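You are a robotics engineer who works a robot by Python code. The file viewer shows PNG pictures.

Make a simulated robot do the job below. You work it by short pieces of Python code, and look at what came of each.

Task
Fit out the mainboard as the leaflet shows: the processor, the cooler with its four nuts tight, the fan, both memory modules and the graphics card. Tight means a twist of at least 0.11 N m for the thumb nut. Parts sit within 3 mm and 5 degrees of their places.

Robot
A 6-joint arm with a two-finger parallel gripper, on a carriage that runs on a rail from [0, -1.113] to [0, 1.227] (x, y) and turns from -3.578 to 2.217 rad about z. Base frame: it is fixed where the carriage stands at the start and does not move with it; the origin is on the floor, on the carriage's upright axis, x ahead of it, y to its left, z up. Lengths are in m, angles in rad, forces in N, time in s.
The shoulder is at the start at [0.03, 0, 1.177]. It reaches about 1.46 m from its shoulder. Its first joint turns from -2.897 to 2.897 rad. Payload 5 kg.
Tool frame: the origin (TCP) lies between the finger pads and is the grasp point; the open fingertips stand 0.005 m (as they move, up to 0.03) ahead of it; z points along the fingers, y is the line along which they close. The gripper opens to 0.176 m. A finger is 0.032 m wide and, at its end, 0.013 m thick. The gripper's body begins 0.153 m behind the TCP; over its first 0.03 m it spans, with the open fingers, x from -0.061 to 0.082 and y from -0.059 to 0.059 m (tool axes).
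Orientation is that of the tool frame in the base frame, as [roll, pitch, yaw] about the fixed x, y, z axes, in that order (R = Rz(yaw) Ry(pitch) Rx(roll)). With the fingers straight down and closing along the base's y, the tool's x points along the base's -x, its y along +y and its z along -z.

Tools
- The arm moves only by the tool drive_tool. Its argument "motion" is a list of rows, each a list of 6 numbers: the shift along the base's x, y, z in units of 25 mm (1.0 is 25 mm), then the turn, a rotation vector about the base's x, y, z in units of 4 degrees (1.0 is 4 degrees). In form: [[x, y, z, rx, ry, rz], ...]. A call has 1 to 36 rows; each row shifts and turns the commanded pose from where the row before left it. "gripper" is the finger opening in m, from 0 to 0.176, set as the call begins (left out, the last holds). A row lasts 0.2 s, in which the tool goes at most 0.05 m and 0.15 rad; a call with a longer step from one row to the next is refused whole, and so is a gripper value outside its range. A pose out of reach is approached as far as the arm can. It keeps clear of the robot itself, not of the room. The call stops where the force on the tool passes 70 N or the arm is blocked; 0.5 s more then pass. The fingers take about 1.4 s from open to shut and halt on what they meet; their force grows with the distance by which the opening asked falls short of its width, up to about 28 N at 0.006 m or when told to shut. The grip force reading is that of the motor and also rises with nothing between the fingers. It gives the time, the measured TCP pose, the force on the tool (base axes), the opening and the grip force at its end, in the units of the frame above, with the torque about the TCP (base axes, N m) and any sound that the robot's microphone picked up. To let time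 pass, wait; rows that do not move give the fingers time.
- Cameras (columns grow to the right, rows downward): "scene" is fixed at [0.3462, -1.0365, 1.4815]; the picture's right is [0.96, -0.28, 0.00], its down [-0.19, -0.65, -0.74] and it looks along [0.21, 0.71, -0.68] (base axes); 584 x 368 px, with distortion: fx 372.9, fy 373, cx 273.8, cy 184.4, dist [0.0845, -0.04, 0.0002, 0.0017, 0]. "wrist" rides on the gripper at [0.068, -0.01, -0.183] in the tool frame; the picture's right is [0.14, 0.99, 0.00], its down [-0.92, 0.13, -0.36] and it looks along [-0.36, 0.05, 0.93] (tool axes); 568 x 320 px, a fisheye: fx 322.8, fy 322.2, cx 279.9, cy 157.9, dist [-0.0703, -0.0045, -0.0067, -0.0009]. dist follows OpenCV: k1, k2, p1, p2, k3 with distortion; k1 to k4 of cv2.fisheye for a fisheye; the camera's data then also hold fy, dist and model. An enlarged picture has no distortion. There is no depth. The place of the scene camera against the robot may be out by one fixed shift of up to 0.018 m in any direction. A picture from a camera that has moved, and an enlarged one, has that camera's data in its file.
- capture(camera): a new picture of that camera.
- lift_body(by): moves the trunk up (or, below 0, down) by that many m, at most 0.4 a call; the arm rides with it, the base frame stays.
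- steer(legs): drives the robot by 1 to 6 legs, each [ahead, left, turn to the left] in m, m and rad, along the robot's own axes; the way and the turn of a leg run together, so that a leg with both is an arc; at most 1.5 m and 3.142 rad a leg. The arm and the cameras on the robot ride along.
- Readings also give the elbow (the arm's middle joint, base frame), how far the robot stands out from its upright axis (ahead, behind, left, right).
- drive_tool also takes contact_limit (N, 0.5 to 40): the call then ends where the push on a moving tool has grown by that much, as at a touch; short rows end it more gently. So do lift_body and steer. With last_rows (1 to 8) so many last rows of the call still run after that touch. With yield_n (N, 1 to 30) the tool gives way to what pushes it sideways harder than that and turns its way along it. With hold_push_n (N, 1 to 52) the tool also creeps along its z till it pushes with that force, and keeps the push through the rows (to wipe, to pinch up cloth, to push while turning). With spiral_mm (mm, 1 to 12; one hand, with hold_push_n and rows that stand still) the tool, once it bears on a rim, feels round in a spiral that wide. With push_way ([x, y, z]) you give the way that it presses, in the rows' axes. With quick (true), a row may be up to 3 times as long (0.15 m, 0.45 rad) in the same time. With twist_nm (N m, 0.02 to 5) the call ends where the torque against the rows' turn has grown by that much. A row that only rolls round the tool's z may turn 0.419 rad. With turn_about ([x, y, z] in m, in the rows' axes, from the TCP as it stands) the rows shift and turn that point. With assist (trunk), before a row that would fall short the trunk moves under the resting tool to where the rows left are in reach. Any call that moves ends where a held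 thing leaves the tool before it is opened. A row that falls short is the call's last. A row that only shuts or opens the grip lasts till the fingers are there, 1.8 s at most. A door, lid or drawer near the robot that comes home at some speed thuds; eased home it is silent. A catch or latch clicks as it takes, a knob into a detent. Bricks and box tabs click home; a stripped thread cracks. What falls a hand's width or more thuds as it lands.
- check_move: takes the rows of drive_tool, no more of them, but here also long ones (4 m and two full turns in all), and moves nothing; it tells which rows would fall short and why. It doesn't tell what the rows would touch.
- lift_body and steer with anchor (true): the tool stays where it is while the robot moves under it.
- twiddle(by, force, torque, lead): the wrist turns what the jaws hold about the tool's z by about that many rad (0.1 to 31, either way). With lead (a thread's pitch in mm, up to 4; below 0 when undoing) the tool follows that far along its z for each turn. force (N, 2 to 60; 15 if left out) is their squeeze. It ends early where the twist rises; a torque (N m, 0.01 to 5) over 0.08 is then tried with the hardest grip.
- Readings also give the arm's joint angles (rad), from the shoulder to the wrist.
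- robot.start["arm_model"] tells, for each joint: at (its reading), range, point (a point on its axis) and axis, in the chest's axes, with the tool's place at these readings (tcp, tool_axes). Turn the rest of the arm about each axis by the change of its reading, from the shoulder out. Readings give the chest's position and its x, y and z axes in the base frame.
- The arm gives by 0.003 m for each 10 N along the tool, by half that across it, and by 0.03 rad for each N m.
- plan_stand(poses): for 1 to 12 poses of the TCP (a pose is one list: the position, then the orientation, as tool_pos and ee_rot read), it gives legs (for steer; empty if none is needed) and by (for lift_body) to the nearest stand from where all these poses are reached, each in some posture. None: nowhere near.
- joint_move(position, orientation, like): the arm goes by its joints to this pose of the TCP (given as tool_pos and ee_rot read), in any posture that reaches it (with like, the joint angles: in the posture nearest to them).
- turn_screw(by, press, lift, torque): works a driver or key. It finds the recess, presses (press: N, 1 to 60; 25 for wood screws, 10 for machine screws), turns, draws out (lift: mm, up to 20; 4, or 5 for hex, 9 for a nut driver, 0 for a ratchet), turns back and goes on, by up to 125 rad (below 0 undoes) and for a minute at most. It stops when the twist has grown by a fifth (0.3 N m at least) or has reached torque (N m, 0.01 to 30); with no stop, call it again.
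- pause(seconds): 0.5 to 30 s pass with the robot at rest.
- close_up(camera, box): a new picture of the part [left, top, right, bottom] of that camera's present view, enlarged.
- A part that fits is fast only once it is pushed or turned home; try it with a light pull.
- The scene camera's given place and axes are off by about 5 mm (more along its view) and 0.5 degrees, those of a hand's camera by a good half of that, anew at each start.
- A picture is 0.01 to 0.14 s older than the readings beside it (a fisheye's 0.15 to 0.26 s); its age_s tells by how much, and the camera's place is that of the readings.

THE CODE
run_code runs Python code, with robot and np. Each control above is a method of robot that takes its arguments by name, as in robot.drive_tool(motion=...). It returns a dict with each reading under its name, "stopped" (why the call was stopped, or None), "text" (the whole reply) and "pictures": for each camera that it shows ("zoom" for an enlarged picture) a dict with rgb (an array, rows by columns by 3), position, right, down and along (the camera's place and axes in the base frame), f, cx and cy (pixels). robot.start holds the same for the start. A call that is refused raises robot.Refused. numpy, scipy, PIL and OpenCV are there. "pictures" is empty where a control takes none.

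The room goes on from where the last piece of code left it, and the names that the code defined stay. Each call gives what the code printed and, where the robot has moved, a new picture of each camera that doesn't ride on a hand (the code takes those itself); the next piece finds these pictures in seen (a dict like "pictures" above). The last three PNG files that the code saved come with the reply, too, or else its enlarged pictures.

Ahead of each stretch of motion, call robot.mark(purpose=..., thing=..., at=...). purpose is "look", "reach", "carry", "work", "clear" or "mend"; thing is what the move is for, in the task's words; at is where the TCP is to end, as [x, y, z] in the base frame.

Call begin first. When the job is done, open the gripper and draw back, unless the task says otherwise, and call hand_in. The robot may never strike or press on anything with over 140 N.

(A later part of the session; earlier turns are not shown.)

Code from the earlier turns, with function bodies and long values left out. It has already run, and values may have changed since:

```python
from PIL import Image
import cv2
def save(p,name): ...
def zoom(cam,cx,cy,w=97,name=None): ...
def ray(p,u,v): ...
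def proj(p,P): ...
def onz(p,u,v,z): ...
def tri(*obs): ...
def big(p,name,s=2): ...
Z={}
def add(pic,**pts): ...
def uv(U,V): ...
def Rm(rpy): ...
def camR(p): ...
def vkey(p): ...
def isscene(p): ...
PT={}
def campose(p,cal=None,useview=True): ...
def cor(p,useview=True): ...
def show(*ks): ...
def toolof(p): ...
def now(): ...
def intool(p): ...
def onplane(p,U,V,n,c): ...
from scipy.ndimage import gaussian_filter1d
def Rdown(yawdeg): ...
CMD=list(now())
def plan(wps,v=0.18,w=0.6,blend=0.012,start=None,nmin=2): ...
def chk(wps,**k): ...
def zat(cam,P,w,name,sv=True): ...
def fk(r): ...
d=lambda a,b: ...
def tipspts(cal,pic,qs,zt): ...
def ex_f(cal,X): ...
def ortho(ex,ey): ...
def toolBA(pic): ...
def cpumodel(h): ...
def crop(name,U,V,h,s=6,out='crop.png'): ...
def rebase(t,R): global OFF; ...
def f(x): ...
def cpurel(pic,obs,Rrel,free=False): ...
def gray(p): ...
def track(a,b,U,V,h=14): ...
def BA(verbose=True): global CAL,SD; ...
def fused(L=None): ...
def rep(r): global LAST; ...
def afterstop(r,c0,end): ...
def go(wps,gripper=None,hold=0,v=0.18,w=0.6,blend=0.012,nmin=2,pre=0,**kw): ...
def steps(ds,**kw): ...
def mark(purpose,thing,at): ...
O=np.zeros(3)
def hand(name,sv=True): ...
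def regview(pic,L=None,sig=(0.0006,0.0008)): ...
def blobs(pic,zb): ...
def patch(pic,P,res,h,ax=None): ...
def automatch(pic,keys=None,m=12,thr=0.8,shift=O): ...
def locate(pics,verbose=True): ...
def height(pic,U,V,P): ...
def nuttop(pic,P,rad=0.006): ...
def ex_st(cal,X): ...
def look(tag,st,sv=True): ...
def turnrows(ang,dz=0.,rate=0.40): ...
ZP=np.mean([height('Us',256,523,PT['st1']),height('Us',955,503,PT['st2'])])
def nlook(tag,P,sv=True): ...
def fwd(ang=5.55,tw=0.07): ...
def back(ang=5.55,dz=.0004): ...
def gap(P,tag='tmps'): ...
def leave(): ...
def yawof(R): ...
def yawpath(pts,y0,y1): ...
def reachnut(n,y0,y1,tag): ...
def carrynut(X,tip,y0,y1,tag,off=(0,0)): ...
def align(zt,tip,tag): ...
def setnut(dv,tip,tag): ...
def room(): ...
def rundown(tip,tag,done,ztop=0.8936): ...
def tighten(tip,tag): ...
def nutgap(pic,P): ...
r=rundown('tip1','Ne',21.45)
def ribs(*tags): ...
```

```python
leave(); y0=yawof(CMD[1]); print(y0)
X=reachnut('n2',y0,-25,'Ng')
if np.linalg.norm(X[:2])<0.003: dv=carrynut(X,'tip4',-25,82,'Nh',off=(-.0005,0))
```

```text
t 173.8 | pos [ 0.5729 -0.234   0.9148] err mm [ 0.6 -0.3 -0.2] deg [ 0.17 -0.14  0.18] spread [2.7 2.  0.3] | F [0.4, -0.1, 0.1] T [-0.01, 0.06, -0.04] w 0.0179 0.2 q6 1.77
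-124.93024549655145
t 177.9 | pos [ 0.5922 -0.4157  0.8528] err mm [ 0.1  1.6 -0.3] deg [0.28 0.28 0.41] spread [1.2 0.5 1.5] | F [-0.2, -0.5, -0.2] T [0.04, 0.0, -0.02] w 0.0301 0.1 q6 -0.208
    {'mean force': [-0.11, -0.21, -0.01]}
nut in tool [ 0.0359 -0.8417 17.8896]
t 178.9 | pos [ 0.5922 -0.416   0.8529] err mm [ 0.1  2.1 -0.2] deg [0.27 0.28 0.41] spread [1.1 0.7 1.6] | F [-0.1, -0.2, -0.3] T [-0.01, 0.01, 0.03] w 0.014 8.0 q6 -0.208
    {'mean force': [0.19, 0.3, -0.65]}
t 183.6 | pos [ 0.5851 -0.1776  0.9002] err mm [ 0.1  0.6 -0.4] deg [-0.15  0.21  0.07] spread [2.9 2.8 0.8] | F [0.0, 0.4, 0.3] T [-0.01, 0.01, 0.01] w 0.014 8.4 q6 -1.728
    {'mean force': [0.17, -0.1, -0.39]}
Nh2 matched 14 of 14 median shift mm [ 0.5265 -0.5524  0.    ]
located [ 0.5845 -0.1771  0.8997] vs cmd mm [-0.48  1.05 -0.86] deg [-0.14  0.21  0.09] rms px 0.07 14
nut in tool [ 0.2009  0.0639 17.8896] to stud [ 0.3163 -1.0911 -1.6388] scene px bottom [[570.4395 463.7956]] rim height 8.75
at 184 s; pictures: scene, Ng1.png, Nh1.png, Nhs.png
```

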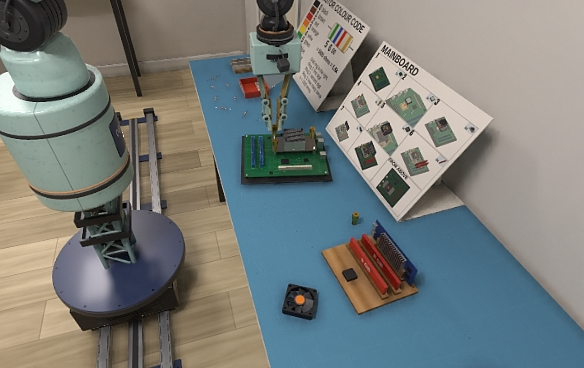

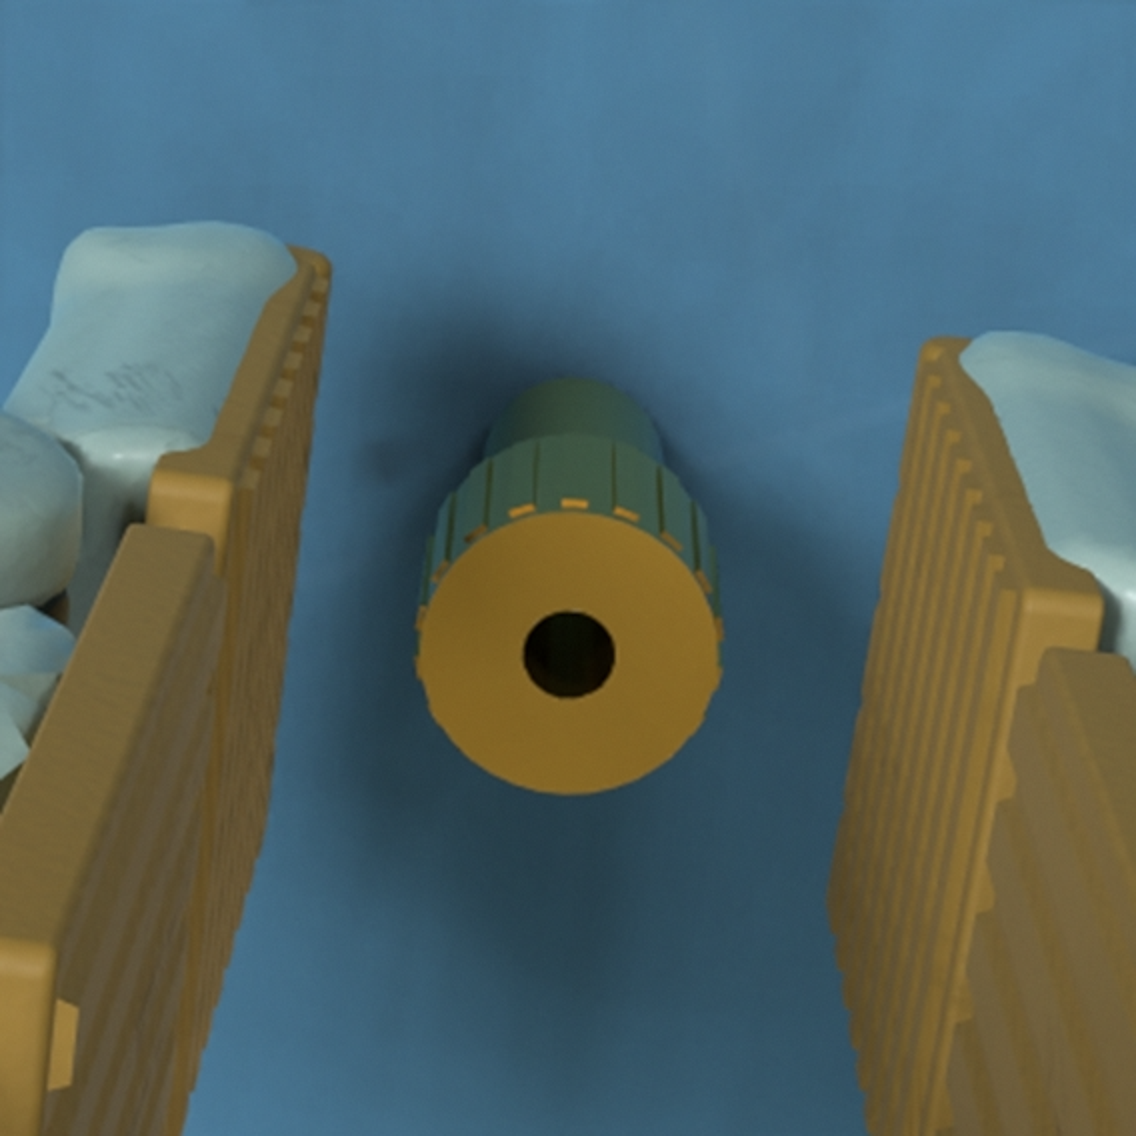

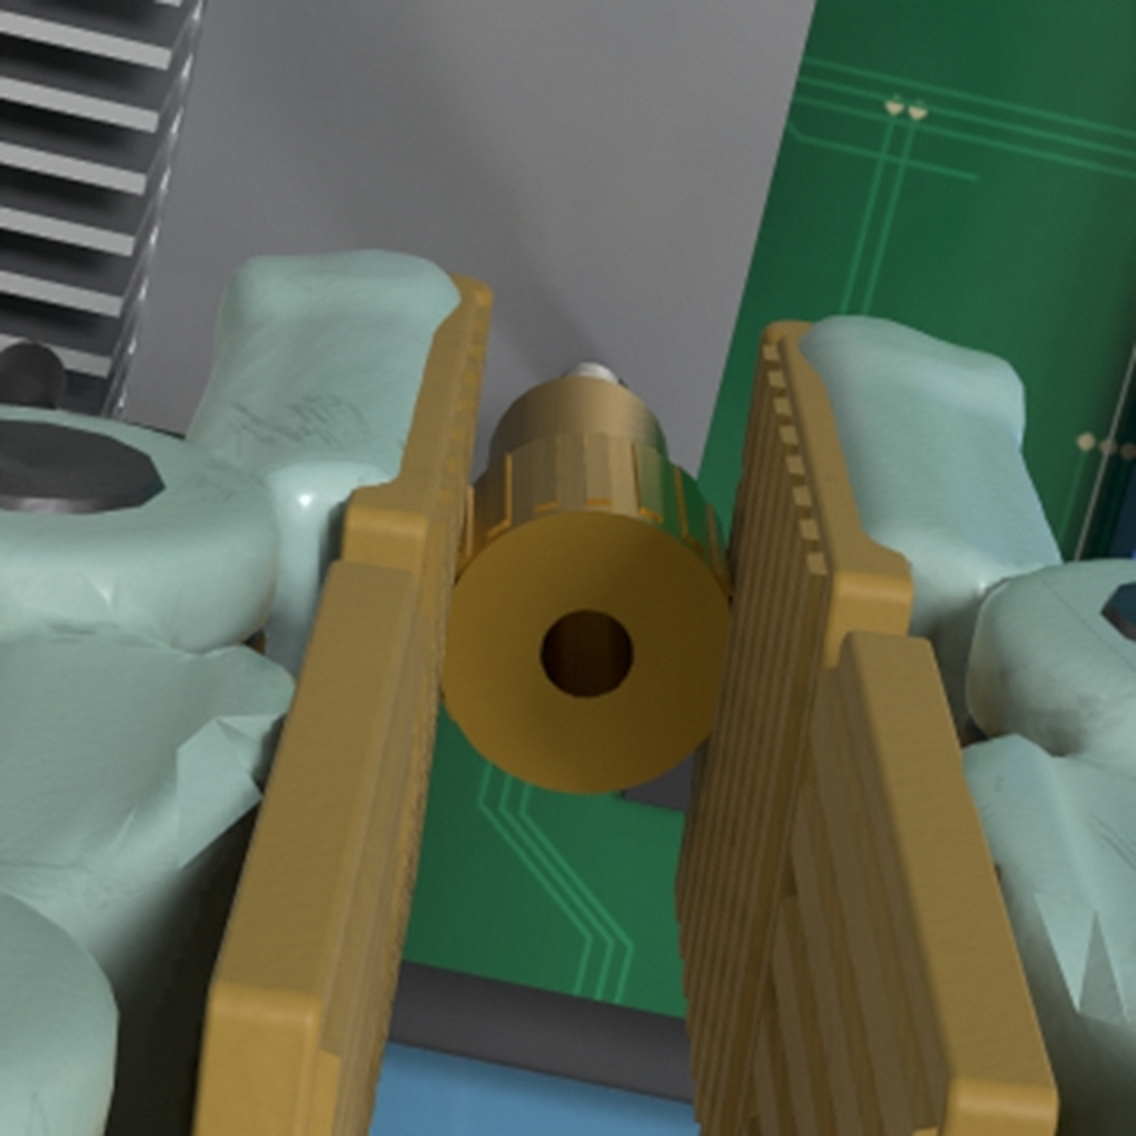

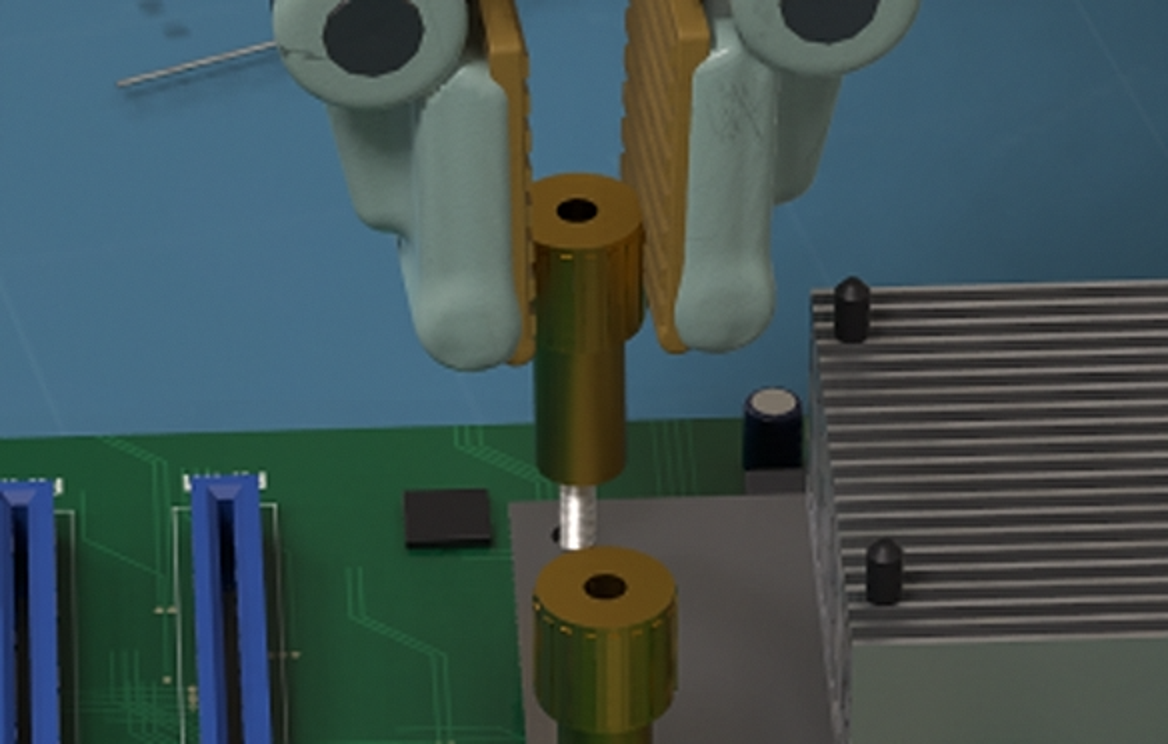

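```python
X,g1=setnut(np.array([-.0002,-.0010,dv[2]]),'tip4','Ni')
print(CMD[0])
if LAST['stopped'] and CMD[0][2]<0.8938:
    mark('work','thumb nut',CMD[0]); q0=LAST['joint angles'][-1]; r=steps([[.0003,0,-.0003]]+turnrows(room(),-.0001),twist_nm=0.07); done=r['joint angles'][-1]-q0; nlook('Nj',PT['tip4'])
```

```text
t 186.5 | pos [ 0.5846 -0.1785  0.8928] err mm [-0.2  0.7  1.9] deg [-0.15  0.15  0.1 ] spread [2.6 1.1 0.3] | F [-0.2, 0.7, -0.2] T [0.01, -0.01, -0.04] w 0.014 7.4 q6 -1.73
    {'stopped': "stopped in row 12: the force on the tool changed by as much as was asked; the commanded pose now lies on the row's line, as far along as the tool got"}
gap 2.5 nut in tool [ 0.34 -0.07 18.08] base [ -0.02  -0.4  -18.08]
[ 0.5848 -0.1791  0.8928]
t 190.2 | pos [ 0.5845 -0.1783  0.8927] err mm [-0.6  0.8  0.2] deg [ 0.16 -0.15  0.48] spread [1.2 2.5 1.7] | F [-0.1, 1.2, -3.7] T [0.02, 0.01, -0.01] w 0.014 8.3 q6 2.782
gap 2.0 nut in tool [ 0.82 -0.04 18.18] base [  0.86   0.12 -18.18]
at 190 s; pictures: scene, Nis.png, Nj1.png, Njs.png
```

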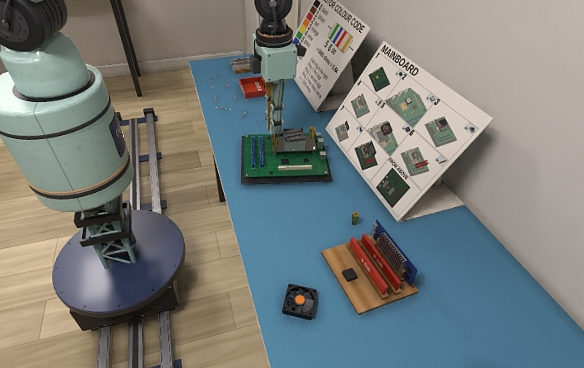

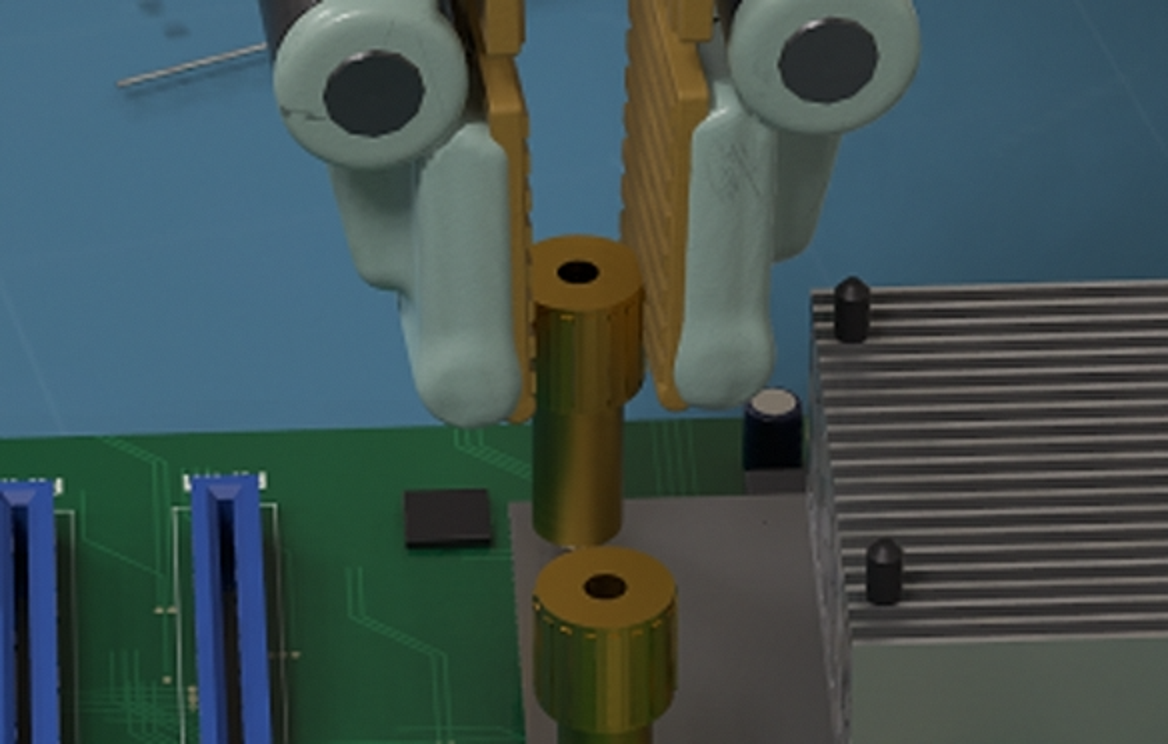

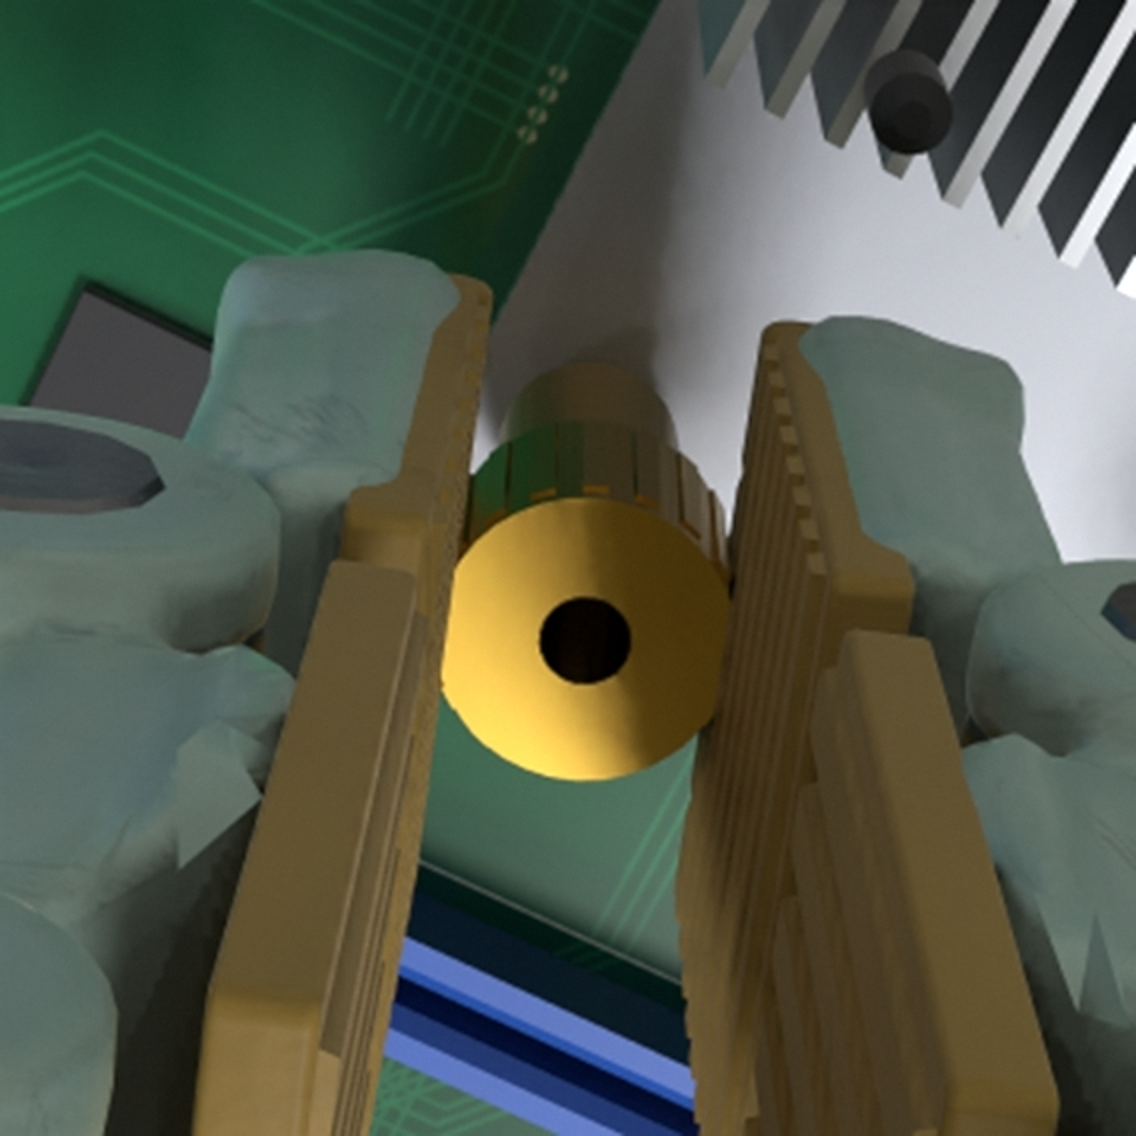

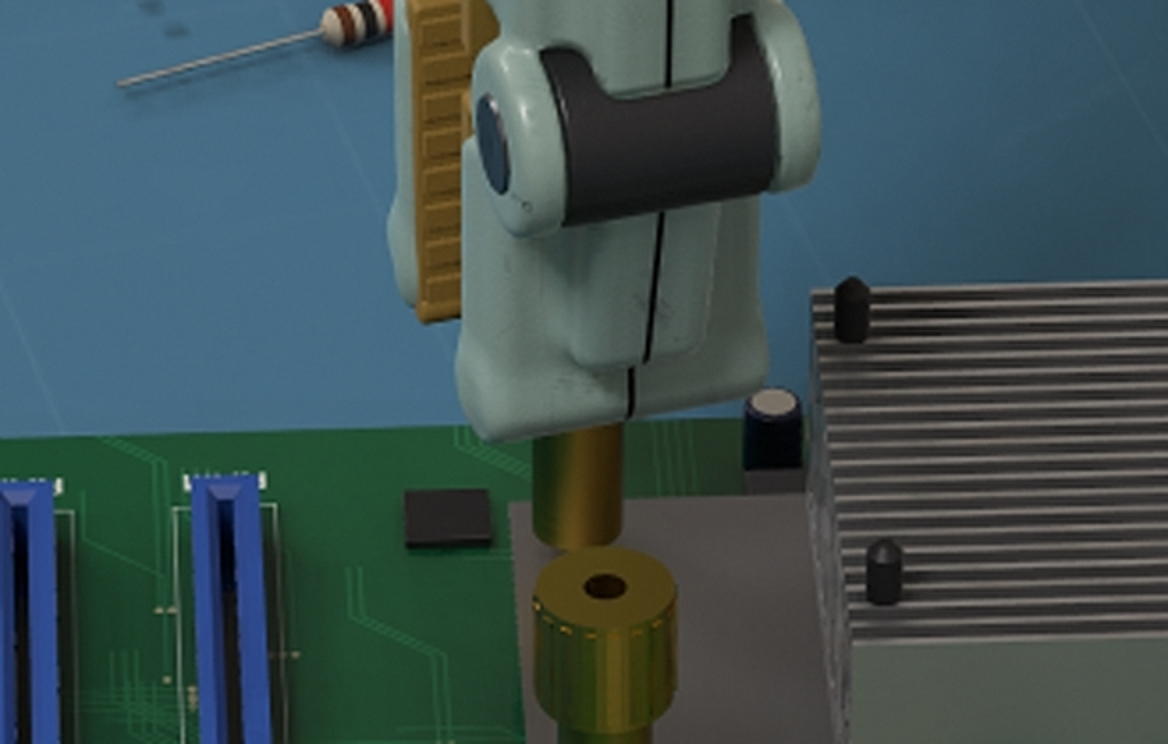

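```python
def rundown(tip,tag,done,ztop=0.8936):
    P=PT[tip]
    while 26.6-done>5.62:
        r=back(5.62,ztop-CMD[0][2])
        if r['stopped']: return None
        q0=r['joint angles'][-1]; r=fwd(5.62); done+=r['joint angles'][-1]-q0; gap(P)
        if r['stopped']: print('early',done); return None
    a=min(5.62,26.7-done); r=back(a,ztop-.0004-CMD[0][2])
    if r['stopped']: return None
    q0=r['joint angles'][-1]; fast=max(0,24.6-done); ax=CMD[1][:,2]
    n=int(np.ceil(fast/0.33)); m=int((a-0.55-fast)/0.13)
    rows=[np.r_[0,0,-.00007*s,ax*s] for s in [fast/n]*n+[0.13]*m]
    r=steps([O]+rows,gripper=0.0115,twist_nm=0.06); done+=r['joint angles'][-1]-q0; print('turned',done)
    nlook(tag,P); return r if r['stopped'] and done>24.8 else None
r=rundown('tip4','Nk',done,0.8931)
if r: tighten('tip4','Nl'); ribs('Nk','Nl')
```

```text
t 194.9 | pos [ 0.585  -0.1793  0.893 ] err mm [-0.1 -0.2 -0.1] deg [-0.25  0.1   0.61] spread [0.8 3.3 0.7] | F [-0.5, -0.1, 0.3] T [-0.05, -0.03, -0.01] w 0.0179 0.1 q6 -2.805
t 199.8 | pos [ 0.5846 -0.1789  0.8924] err mm [-0.6  0.3 -0.3] deg [ 0.19 -0.35  0.11] spread [0.9 2.7 1.3] | F [0.2, 3.5, 0.4] T [0.05, -0.15, 0.0] w 0.0141 9.6 q6 2.78
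   gap 1.1
t 204.4 | pos [ 0.5848 -0.1789  0.8927] err mm [-0.3  0.3 -0.4] deg [-0.36  0.08  0.53] spread [2.3 2.8 0.7] | F [0.1, -1.1, 0.7] T [0.04, -0.03, 0.0] w 0.0176 0.0 q6 -2.794
t 209.1 | pos [ 0.584  -0.1787  0.8924] err mm [-1.1  0.5 -0.3] deg [ 0.   -0.44  0.07] spread [1.  2.  2.2] | F [-3.2, 1.5, -0.4] T [0.08, -0.07, 0.0] w 0.014 9.2 q6 2.794
   gap 0.55
t 213.8 | pos [ 0.5847 -0.1792  0.893 ] err mm [-0.4 -0.1 -0.1] deg [-0.07  0.02  0.44] spread [0.6 2.4 1.6] | F [-0.7, 0.2, 0.3] T [-0.01, -0.04, -0.01] w 0.0176 0.0 q6 -2.815
t 218.6 | pos [ 0.5853 -0.1786  0.8929] err mm [0.2 0.5 0.2] deg [0.16 0.63 0.19] spread [0.8 2.9 0.8] | F [0.6, 0.1, 0.3] T [0.16, 0.16, -0.02] w 0.0142 9.4 q6 2.81
   gap 0.05
t 223.2 | pos [ 0.5849 -0.1788  0.8929] err mm [-0.2  0.4  0.2] deg [-0.22 -0.02  0.62] spread [1.2 2.2 1.7] | F [0.2, -0.3, 0.4] T [0.03, 0.1, 0.03] w 0.0177 0.1 q6 -2.578
t 228.3 | pos [ 0.5851 -0.1788  0.8923] err mm [ 0.   0.3 -0.1] deg [-0.07 -0.18 32.49] spread [2.  1.8 0.4] | F [0.4, 1.7, -0.8] T [0.18, -0.04, 0.03] w 0.0141 9.5 q6 1.571
    {'stopped': 'stopped in row 19: the torque grew by the amount asked; the commanded pose is now the measured one'}
turned 25.459000000000003
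gap -0.3 nut in tool [ 1.07 -0.17 19.99] base [  0.23   1.06 -19.99]
t 231.8 | pos [ 0.5852 -0.1794  0.8927] err mm [ 0.  -0.5  0.4] deg [-0.27  0.24 40.74] spread [0.6 2.9 1.1] | F [-0.1, 0.5, 0.3] T [0.04, -0.01, -0.04] w 0.0141 27.8 q6 1.873
    {'stopped': 'stopped in row 9: the torque grew by the amount asked; the commanded pose is now the measured one'}
tightened by 0.30200000000000005
gap -0.35 nut in tool [ 0.84 -0.11 20.42] base [  0.39   0.68 -20.43]
at 232 s; pictures: scene, Nl1.png, Nls.png, ribs.png
```

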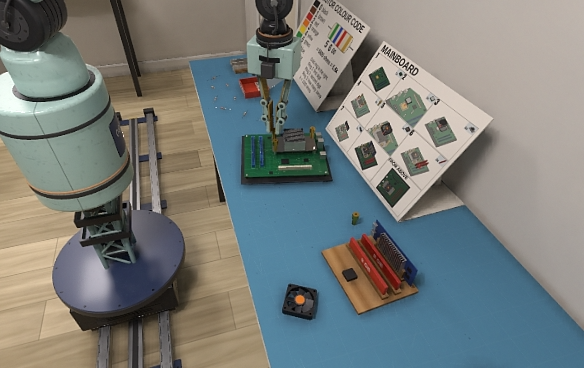

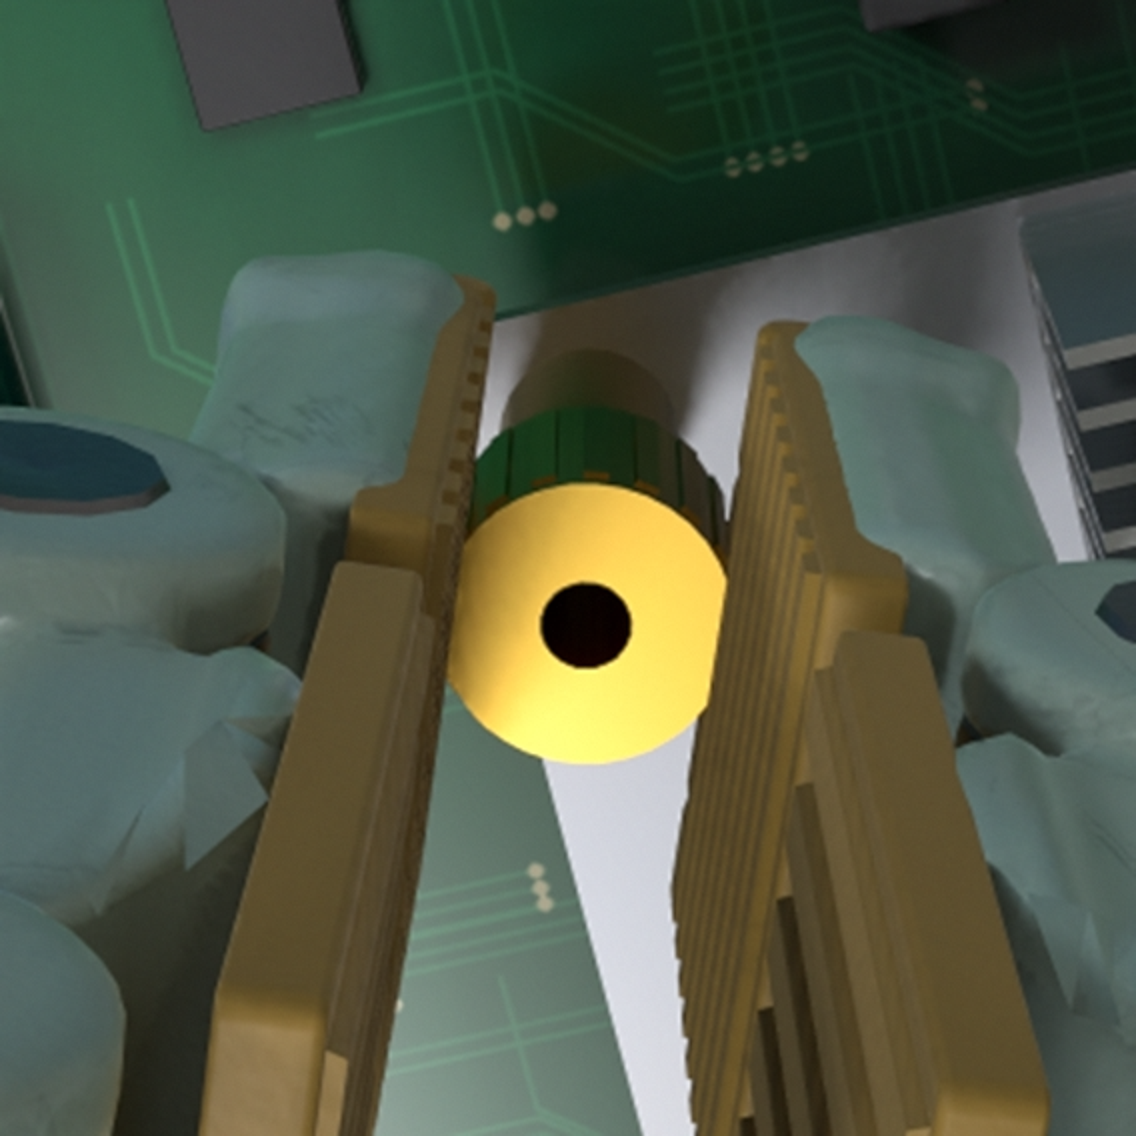

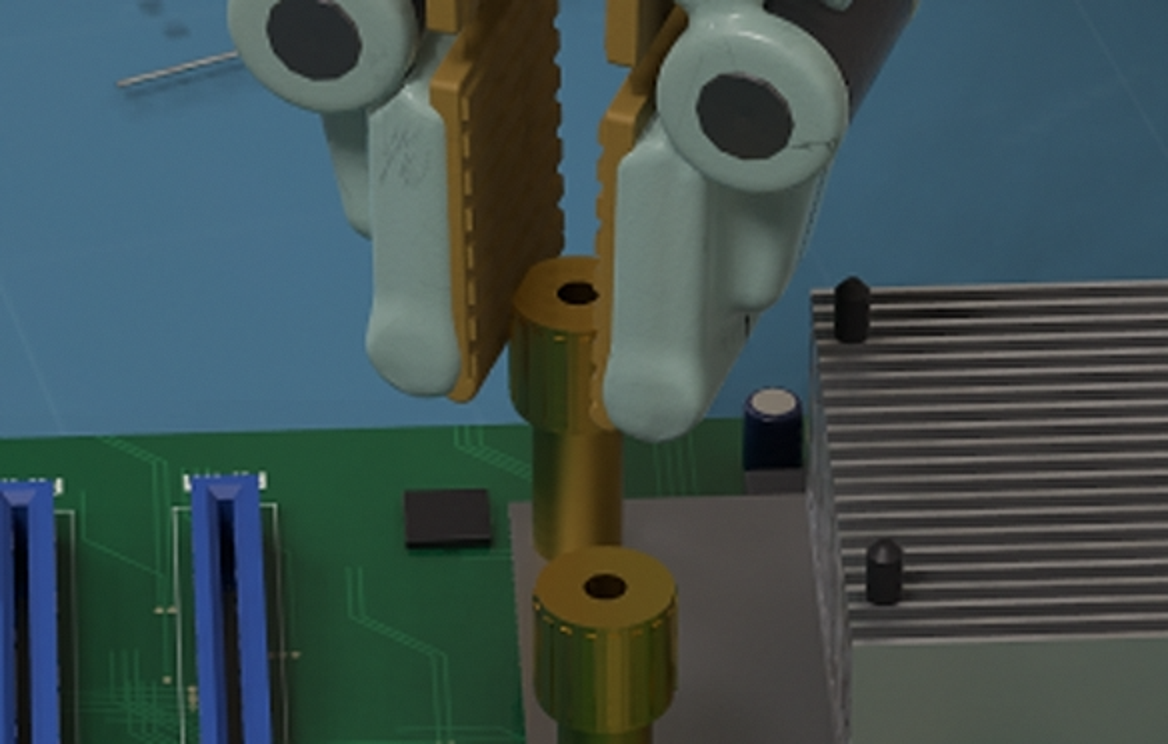

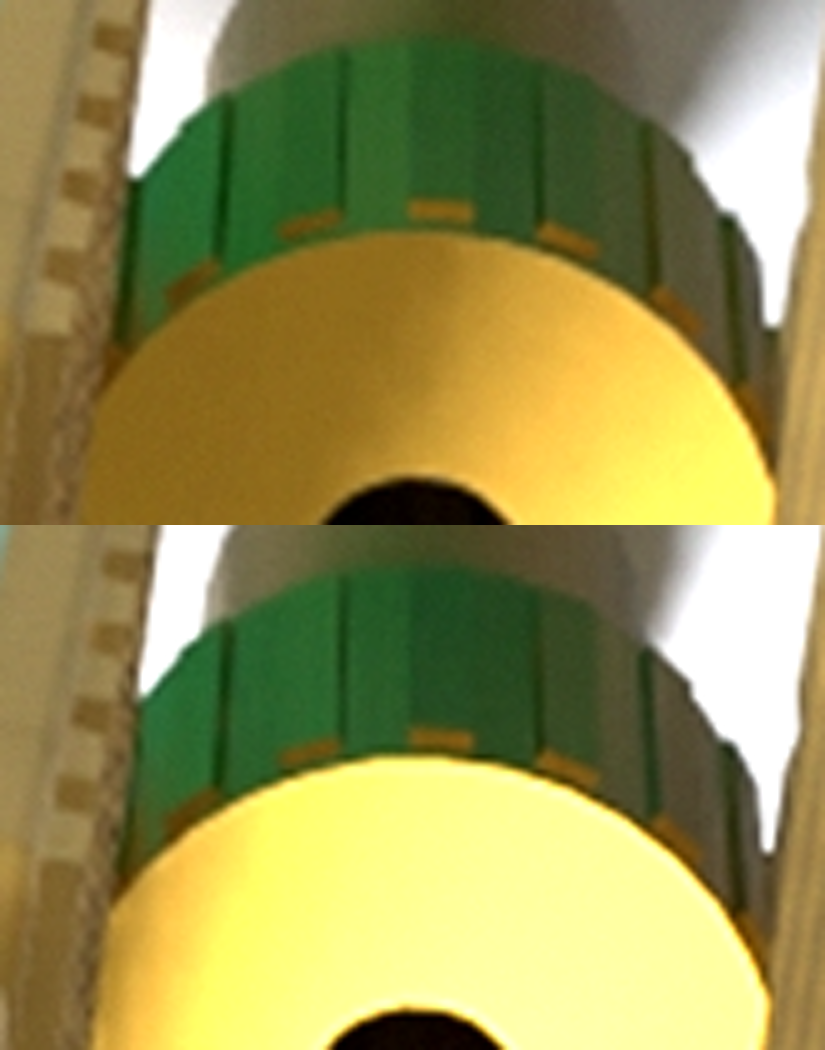

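```python
q0=LAST['joint angles'][-1]
r=steps(turnrows(0.16,0,rate=0.04)+[O],twist_nm=0.22); print(r['joint angles'][-1]-q0); print(r['text'])
nlook('Nm',PT['tip4'],False); ribs('Nl','Nm')
```

```text
t 234.2 | pos [ 0.585  -0.1791  0.8925] err mm [-0.2  0.3 -0.2] deg [0.04 0.06 1.27] spread [1.2 2.3 0.6] | F [-0.8, -0.8, -0.2] T [0.0, 0.01, 0.0] w 0.0141 27.3 q6 2.012
    {'stopped': 'stopped in row 6: the torque grew by the amount asked; the commanded pose is now the measured one'}
0.139
time_s: 234.2
tool_pos: [0.585, -0.1788, 0.8923]
ee_rot: [3.139, 0.002, 0.835]
force: [-0.8, -0.8, -0.2]
torque: [0.0, 0.01, 0.0]
width: 0.0141
gripper_force: 27.3
joint angles: [0.309, 0.641, 0.0, 2.255, -0.012, 0.246, 2.012]
elbow: [0.4355, -0.1286, 1.6731]
joints allow a turn about the tool's z of: [1.047, -5.061]
trunk travel left (down, up): [-0.144, 0.206]
robot x, y, heading: [-0.0006, -0.0003, 0.001]
stands out: [0.656, 0.247, 1.457, 1.343]
chest position: [0.0001, -0.0011, 1.1767]
chest axes: [[1.0, 0.0, 0.0], [0.0, 1.0, 0.0], [0.0, 0.0, 1.0]]
stopped in row 6: the torque grew by the amount asked; the commanded pose is now the measured one
gap -0.45 nut in tool [ 0.75 -0.1  20.26] base [  0.42   0.56 -20.26]
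at 234 s; pictures: scene, ribs.png
```

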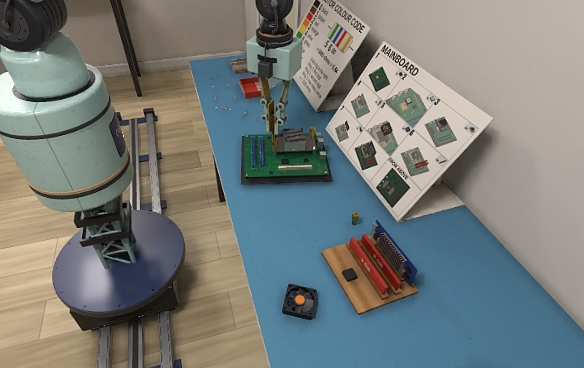

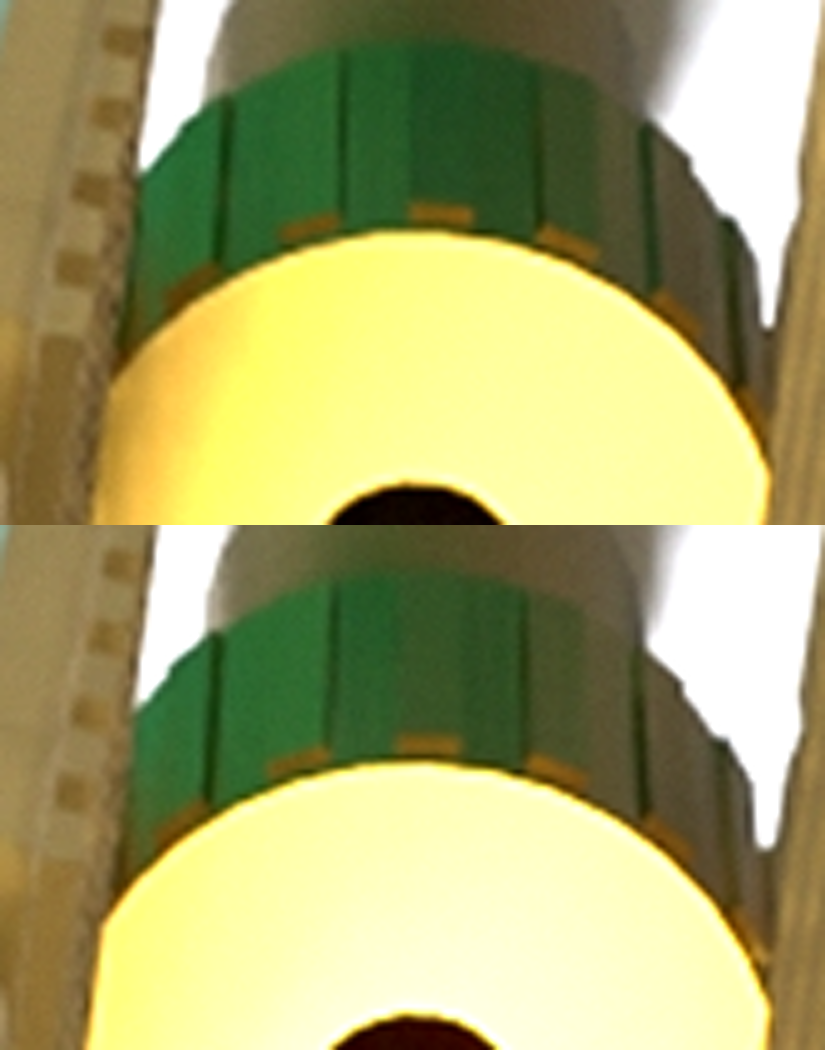

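```python
leave(); y0=yawof(CMD[1]); print(y0)
X=reachnut('n4',y0,-10,'Nn')
if np.linalg.norm(X[:2])<0.003: dv=carrynut(X,'tip2',-10,77,'No',off=(-.0002,.0005))
```

```text
t 235.6 | pos [ 0.5851 -0.1789  0.9155] err mm [0.1 0.2 0.5] deg [-0.04 -0.12  0.05] spread [0.9 2.2 0.4] | F [0.0, 0.2, -0.3] T [0.0, 0.0, 0.01] w 0.0169 0.0 q6 2.009
-132.27128518393297
t 240.0 | pos [ 0.6892 -0.5219  0.8538] err mm [ 0.4 -0.2  0.8] deg [ 0.06 -0.01  0.  ] spread [0.1 0.8 1.6] | F [0.1, -0.5, -0.3] T [0.03, -0.02, 0.02] w 0.03 0.0 q6 -0.496
    {'mean force': [-0.21, 0.14, -0.51]}
nut in tool [ 0.0834 -0.1443 18.9564]
t 241.4 | pos [ 0.689  -0.5217  0.8537] err mm [-0.1  0.1  0.6] deg [ 0.07 -0.    0.  ] spread [1.  1.1 0.8] | F [-0.3, 1.0, -0.5] T [0.01, 0.0, -0.01] w 0.0141 7.0 q6 -0.496
    {'mean force': [0.48, -0.23, -0.21]}
t 245.5 | pos [ 0.6814 -0.2574  0.9021] err mm [0.3 1.  0.4] deg [-0.09  0.07  0.07] spread [1.9 1.6 0.3] | F [-0.7, -0.6, 0.1] T [-0.01, -0.05, -0.06] w 0.0141 7.6 q6 -1.714
    {'mean force': [0.21, 0.08, -0.16]}
No2 matched 14 of 14 median shift mm [ 0.8308 -0.0283  0.    ]
located [ 0.6805 -0.2574  0.9021] vs cmd mm [-0.52  1.08  0.28] deg [-0.09  0.07  0.07] rms px 0.04 14
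nut in tool [ 0.0112 -0.0712 18.9564] to stud [ 0.3417 -0.833  -2.7806] scene px bottom [[576.2275 462.9815]] rim height -0.9
at 246 s; pictures: scene, Nn1.png, No1.png, Nos.png
```

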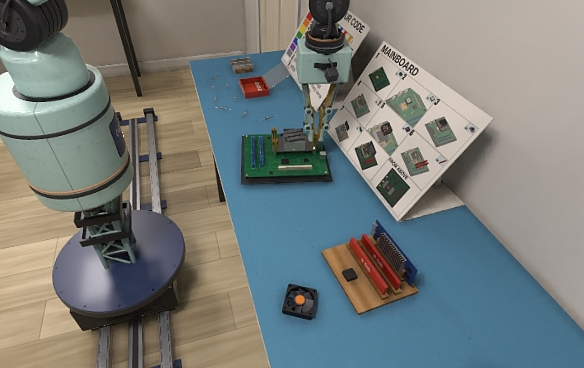

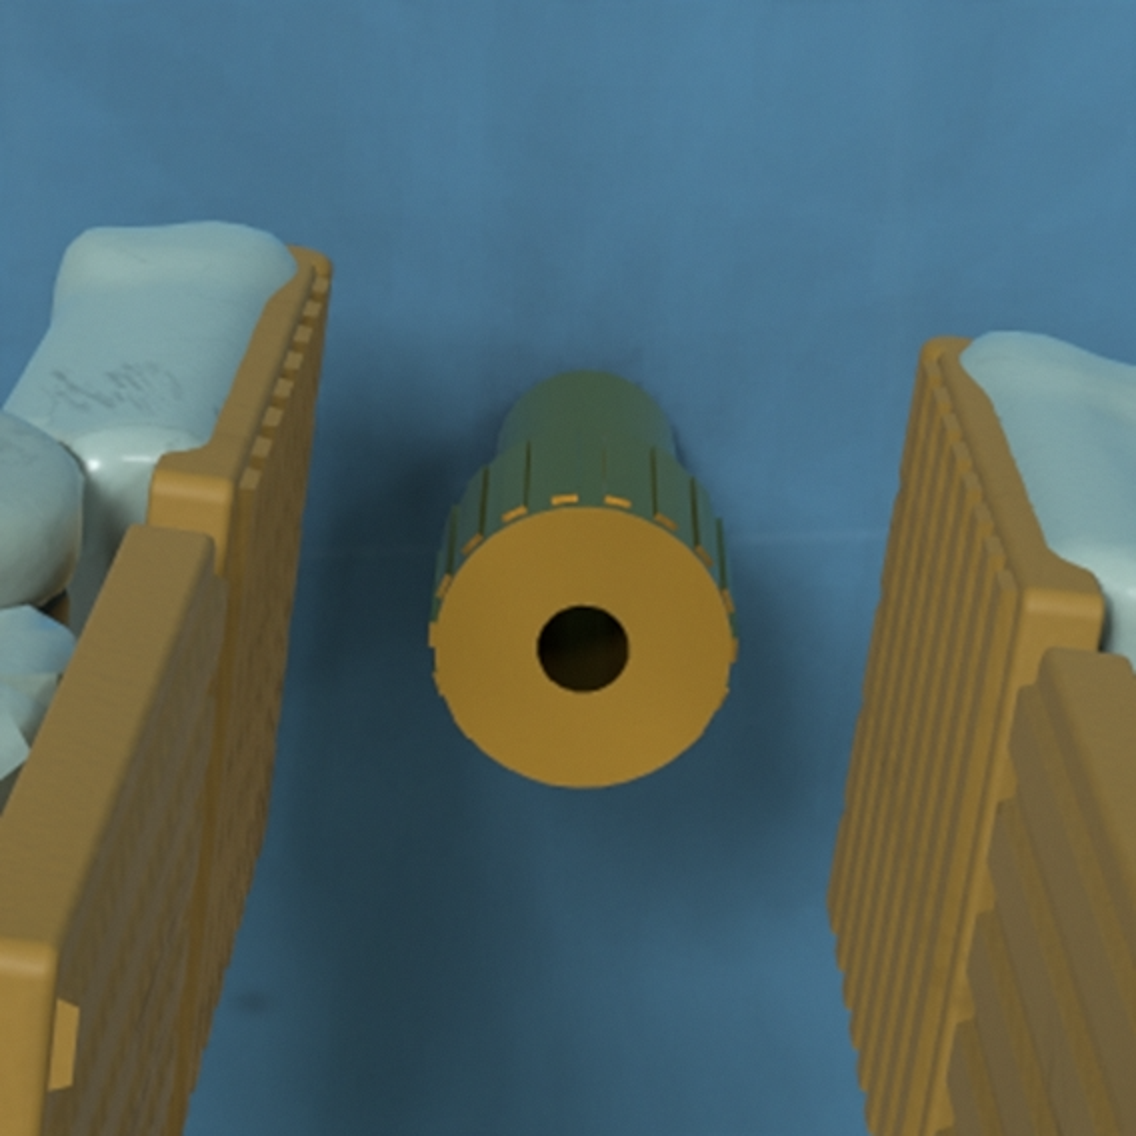

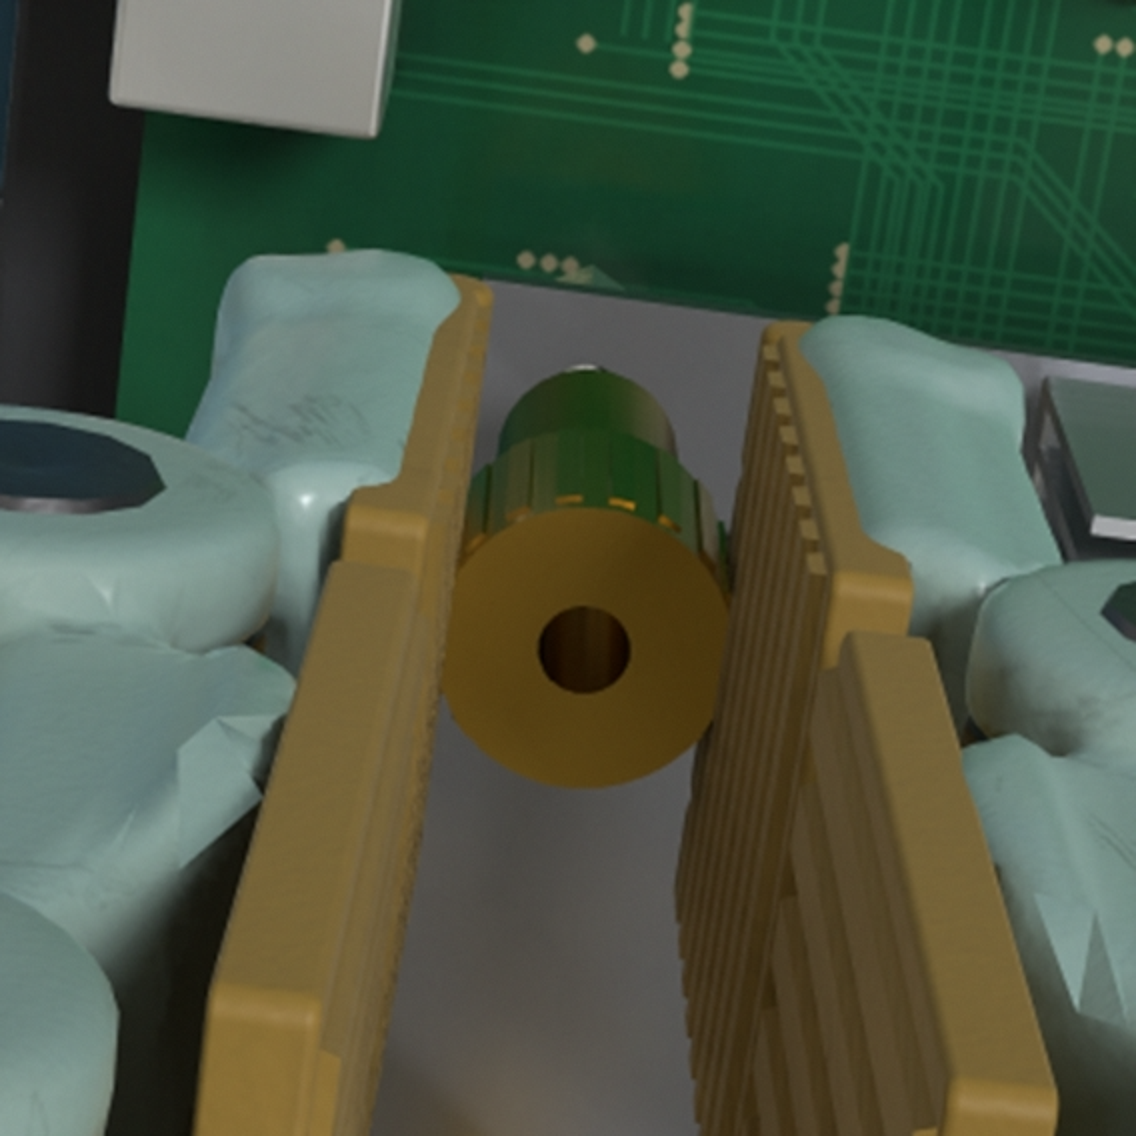

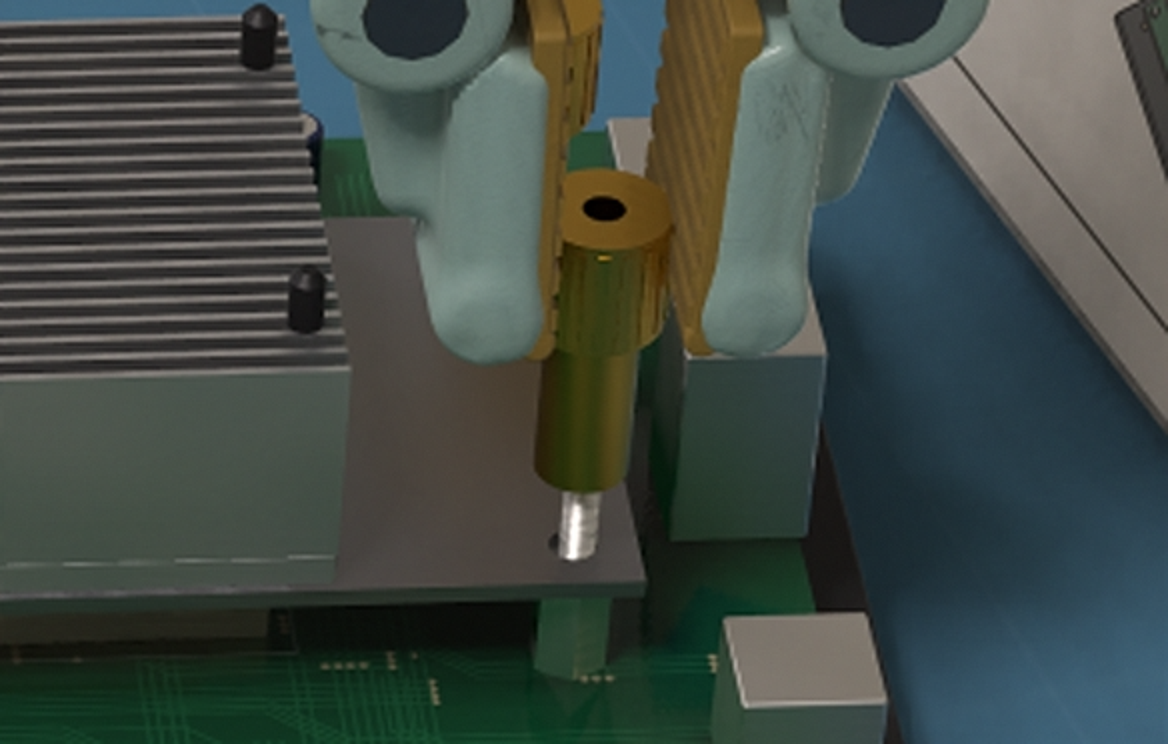

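```python
X,g1=setnut(np.array([.00015,-.00085,dv[2]]),'tip2','Np')
print(CMD[0])
if LAST['stopped'] and CMD[0][2]<0.895:
    mark('work','thumb nut',CMD[0]); q0=LAST['joint angles'][-1]; r=steps([[0,0,-.0003]]+turnrows(room(),-.0003),twist_nm=0.07); done=r['joint angles'][-1]-q0; nlook('Nq',PT['tip2'])
```

```text
t 248.6 | pos [ 0.6819 -0.2593  0.8943] err mm [ 0.7 -0.   3.3] deg [-0.13  0.07  0.06] spread [1.3 0.7 0.4] | F [-0.5, -0.2, 0.0] T [-0.01, -0.01, 0.02] w 0.0141 7.9 q6 -1.717
    {'stopped': "stopped in row 13: the force on the tool changed by as much as was asked; the commanded pose now lies on the row's line, as far along as the tool got"}
gap 2.35 nut in tool [-0.93 -0.07 19.66] base [  0.25   0.84 -19.67]
[ 0.6812 -0.2593  0.8943]
t 252.8 | pos [ 0.6807 -0.2582  0.8934] err mm [-0.5  1.1 -0.3] deg [ 0.11  0.15 -0.22] spread [0.1 1.6 0.9] | F [-1.1, 4.4, 0.0] T [0.12, 0.04, 0.03] w 0.0141 7.3 q6 2.819
gap 1.85 nut in tool [ 1.97 -0.09 19.56] base [  1.92   0.02 -19.57]
at 253 s; pictures: scene, Nps.png, Nq1.png, Nqs.png
```

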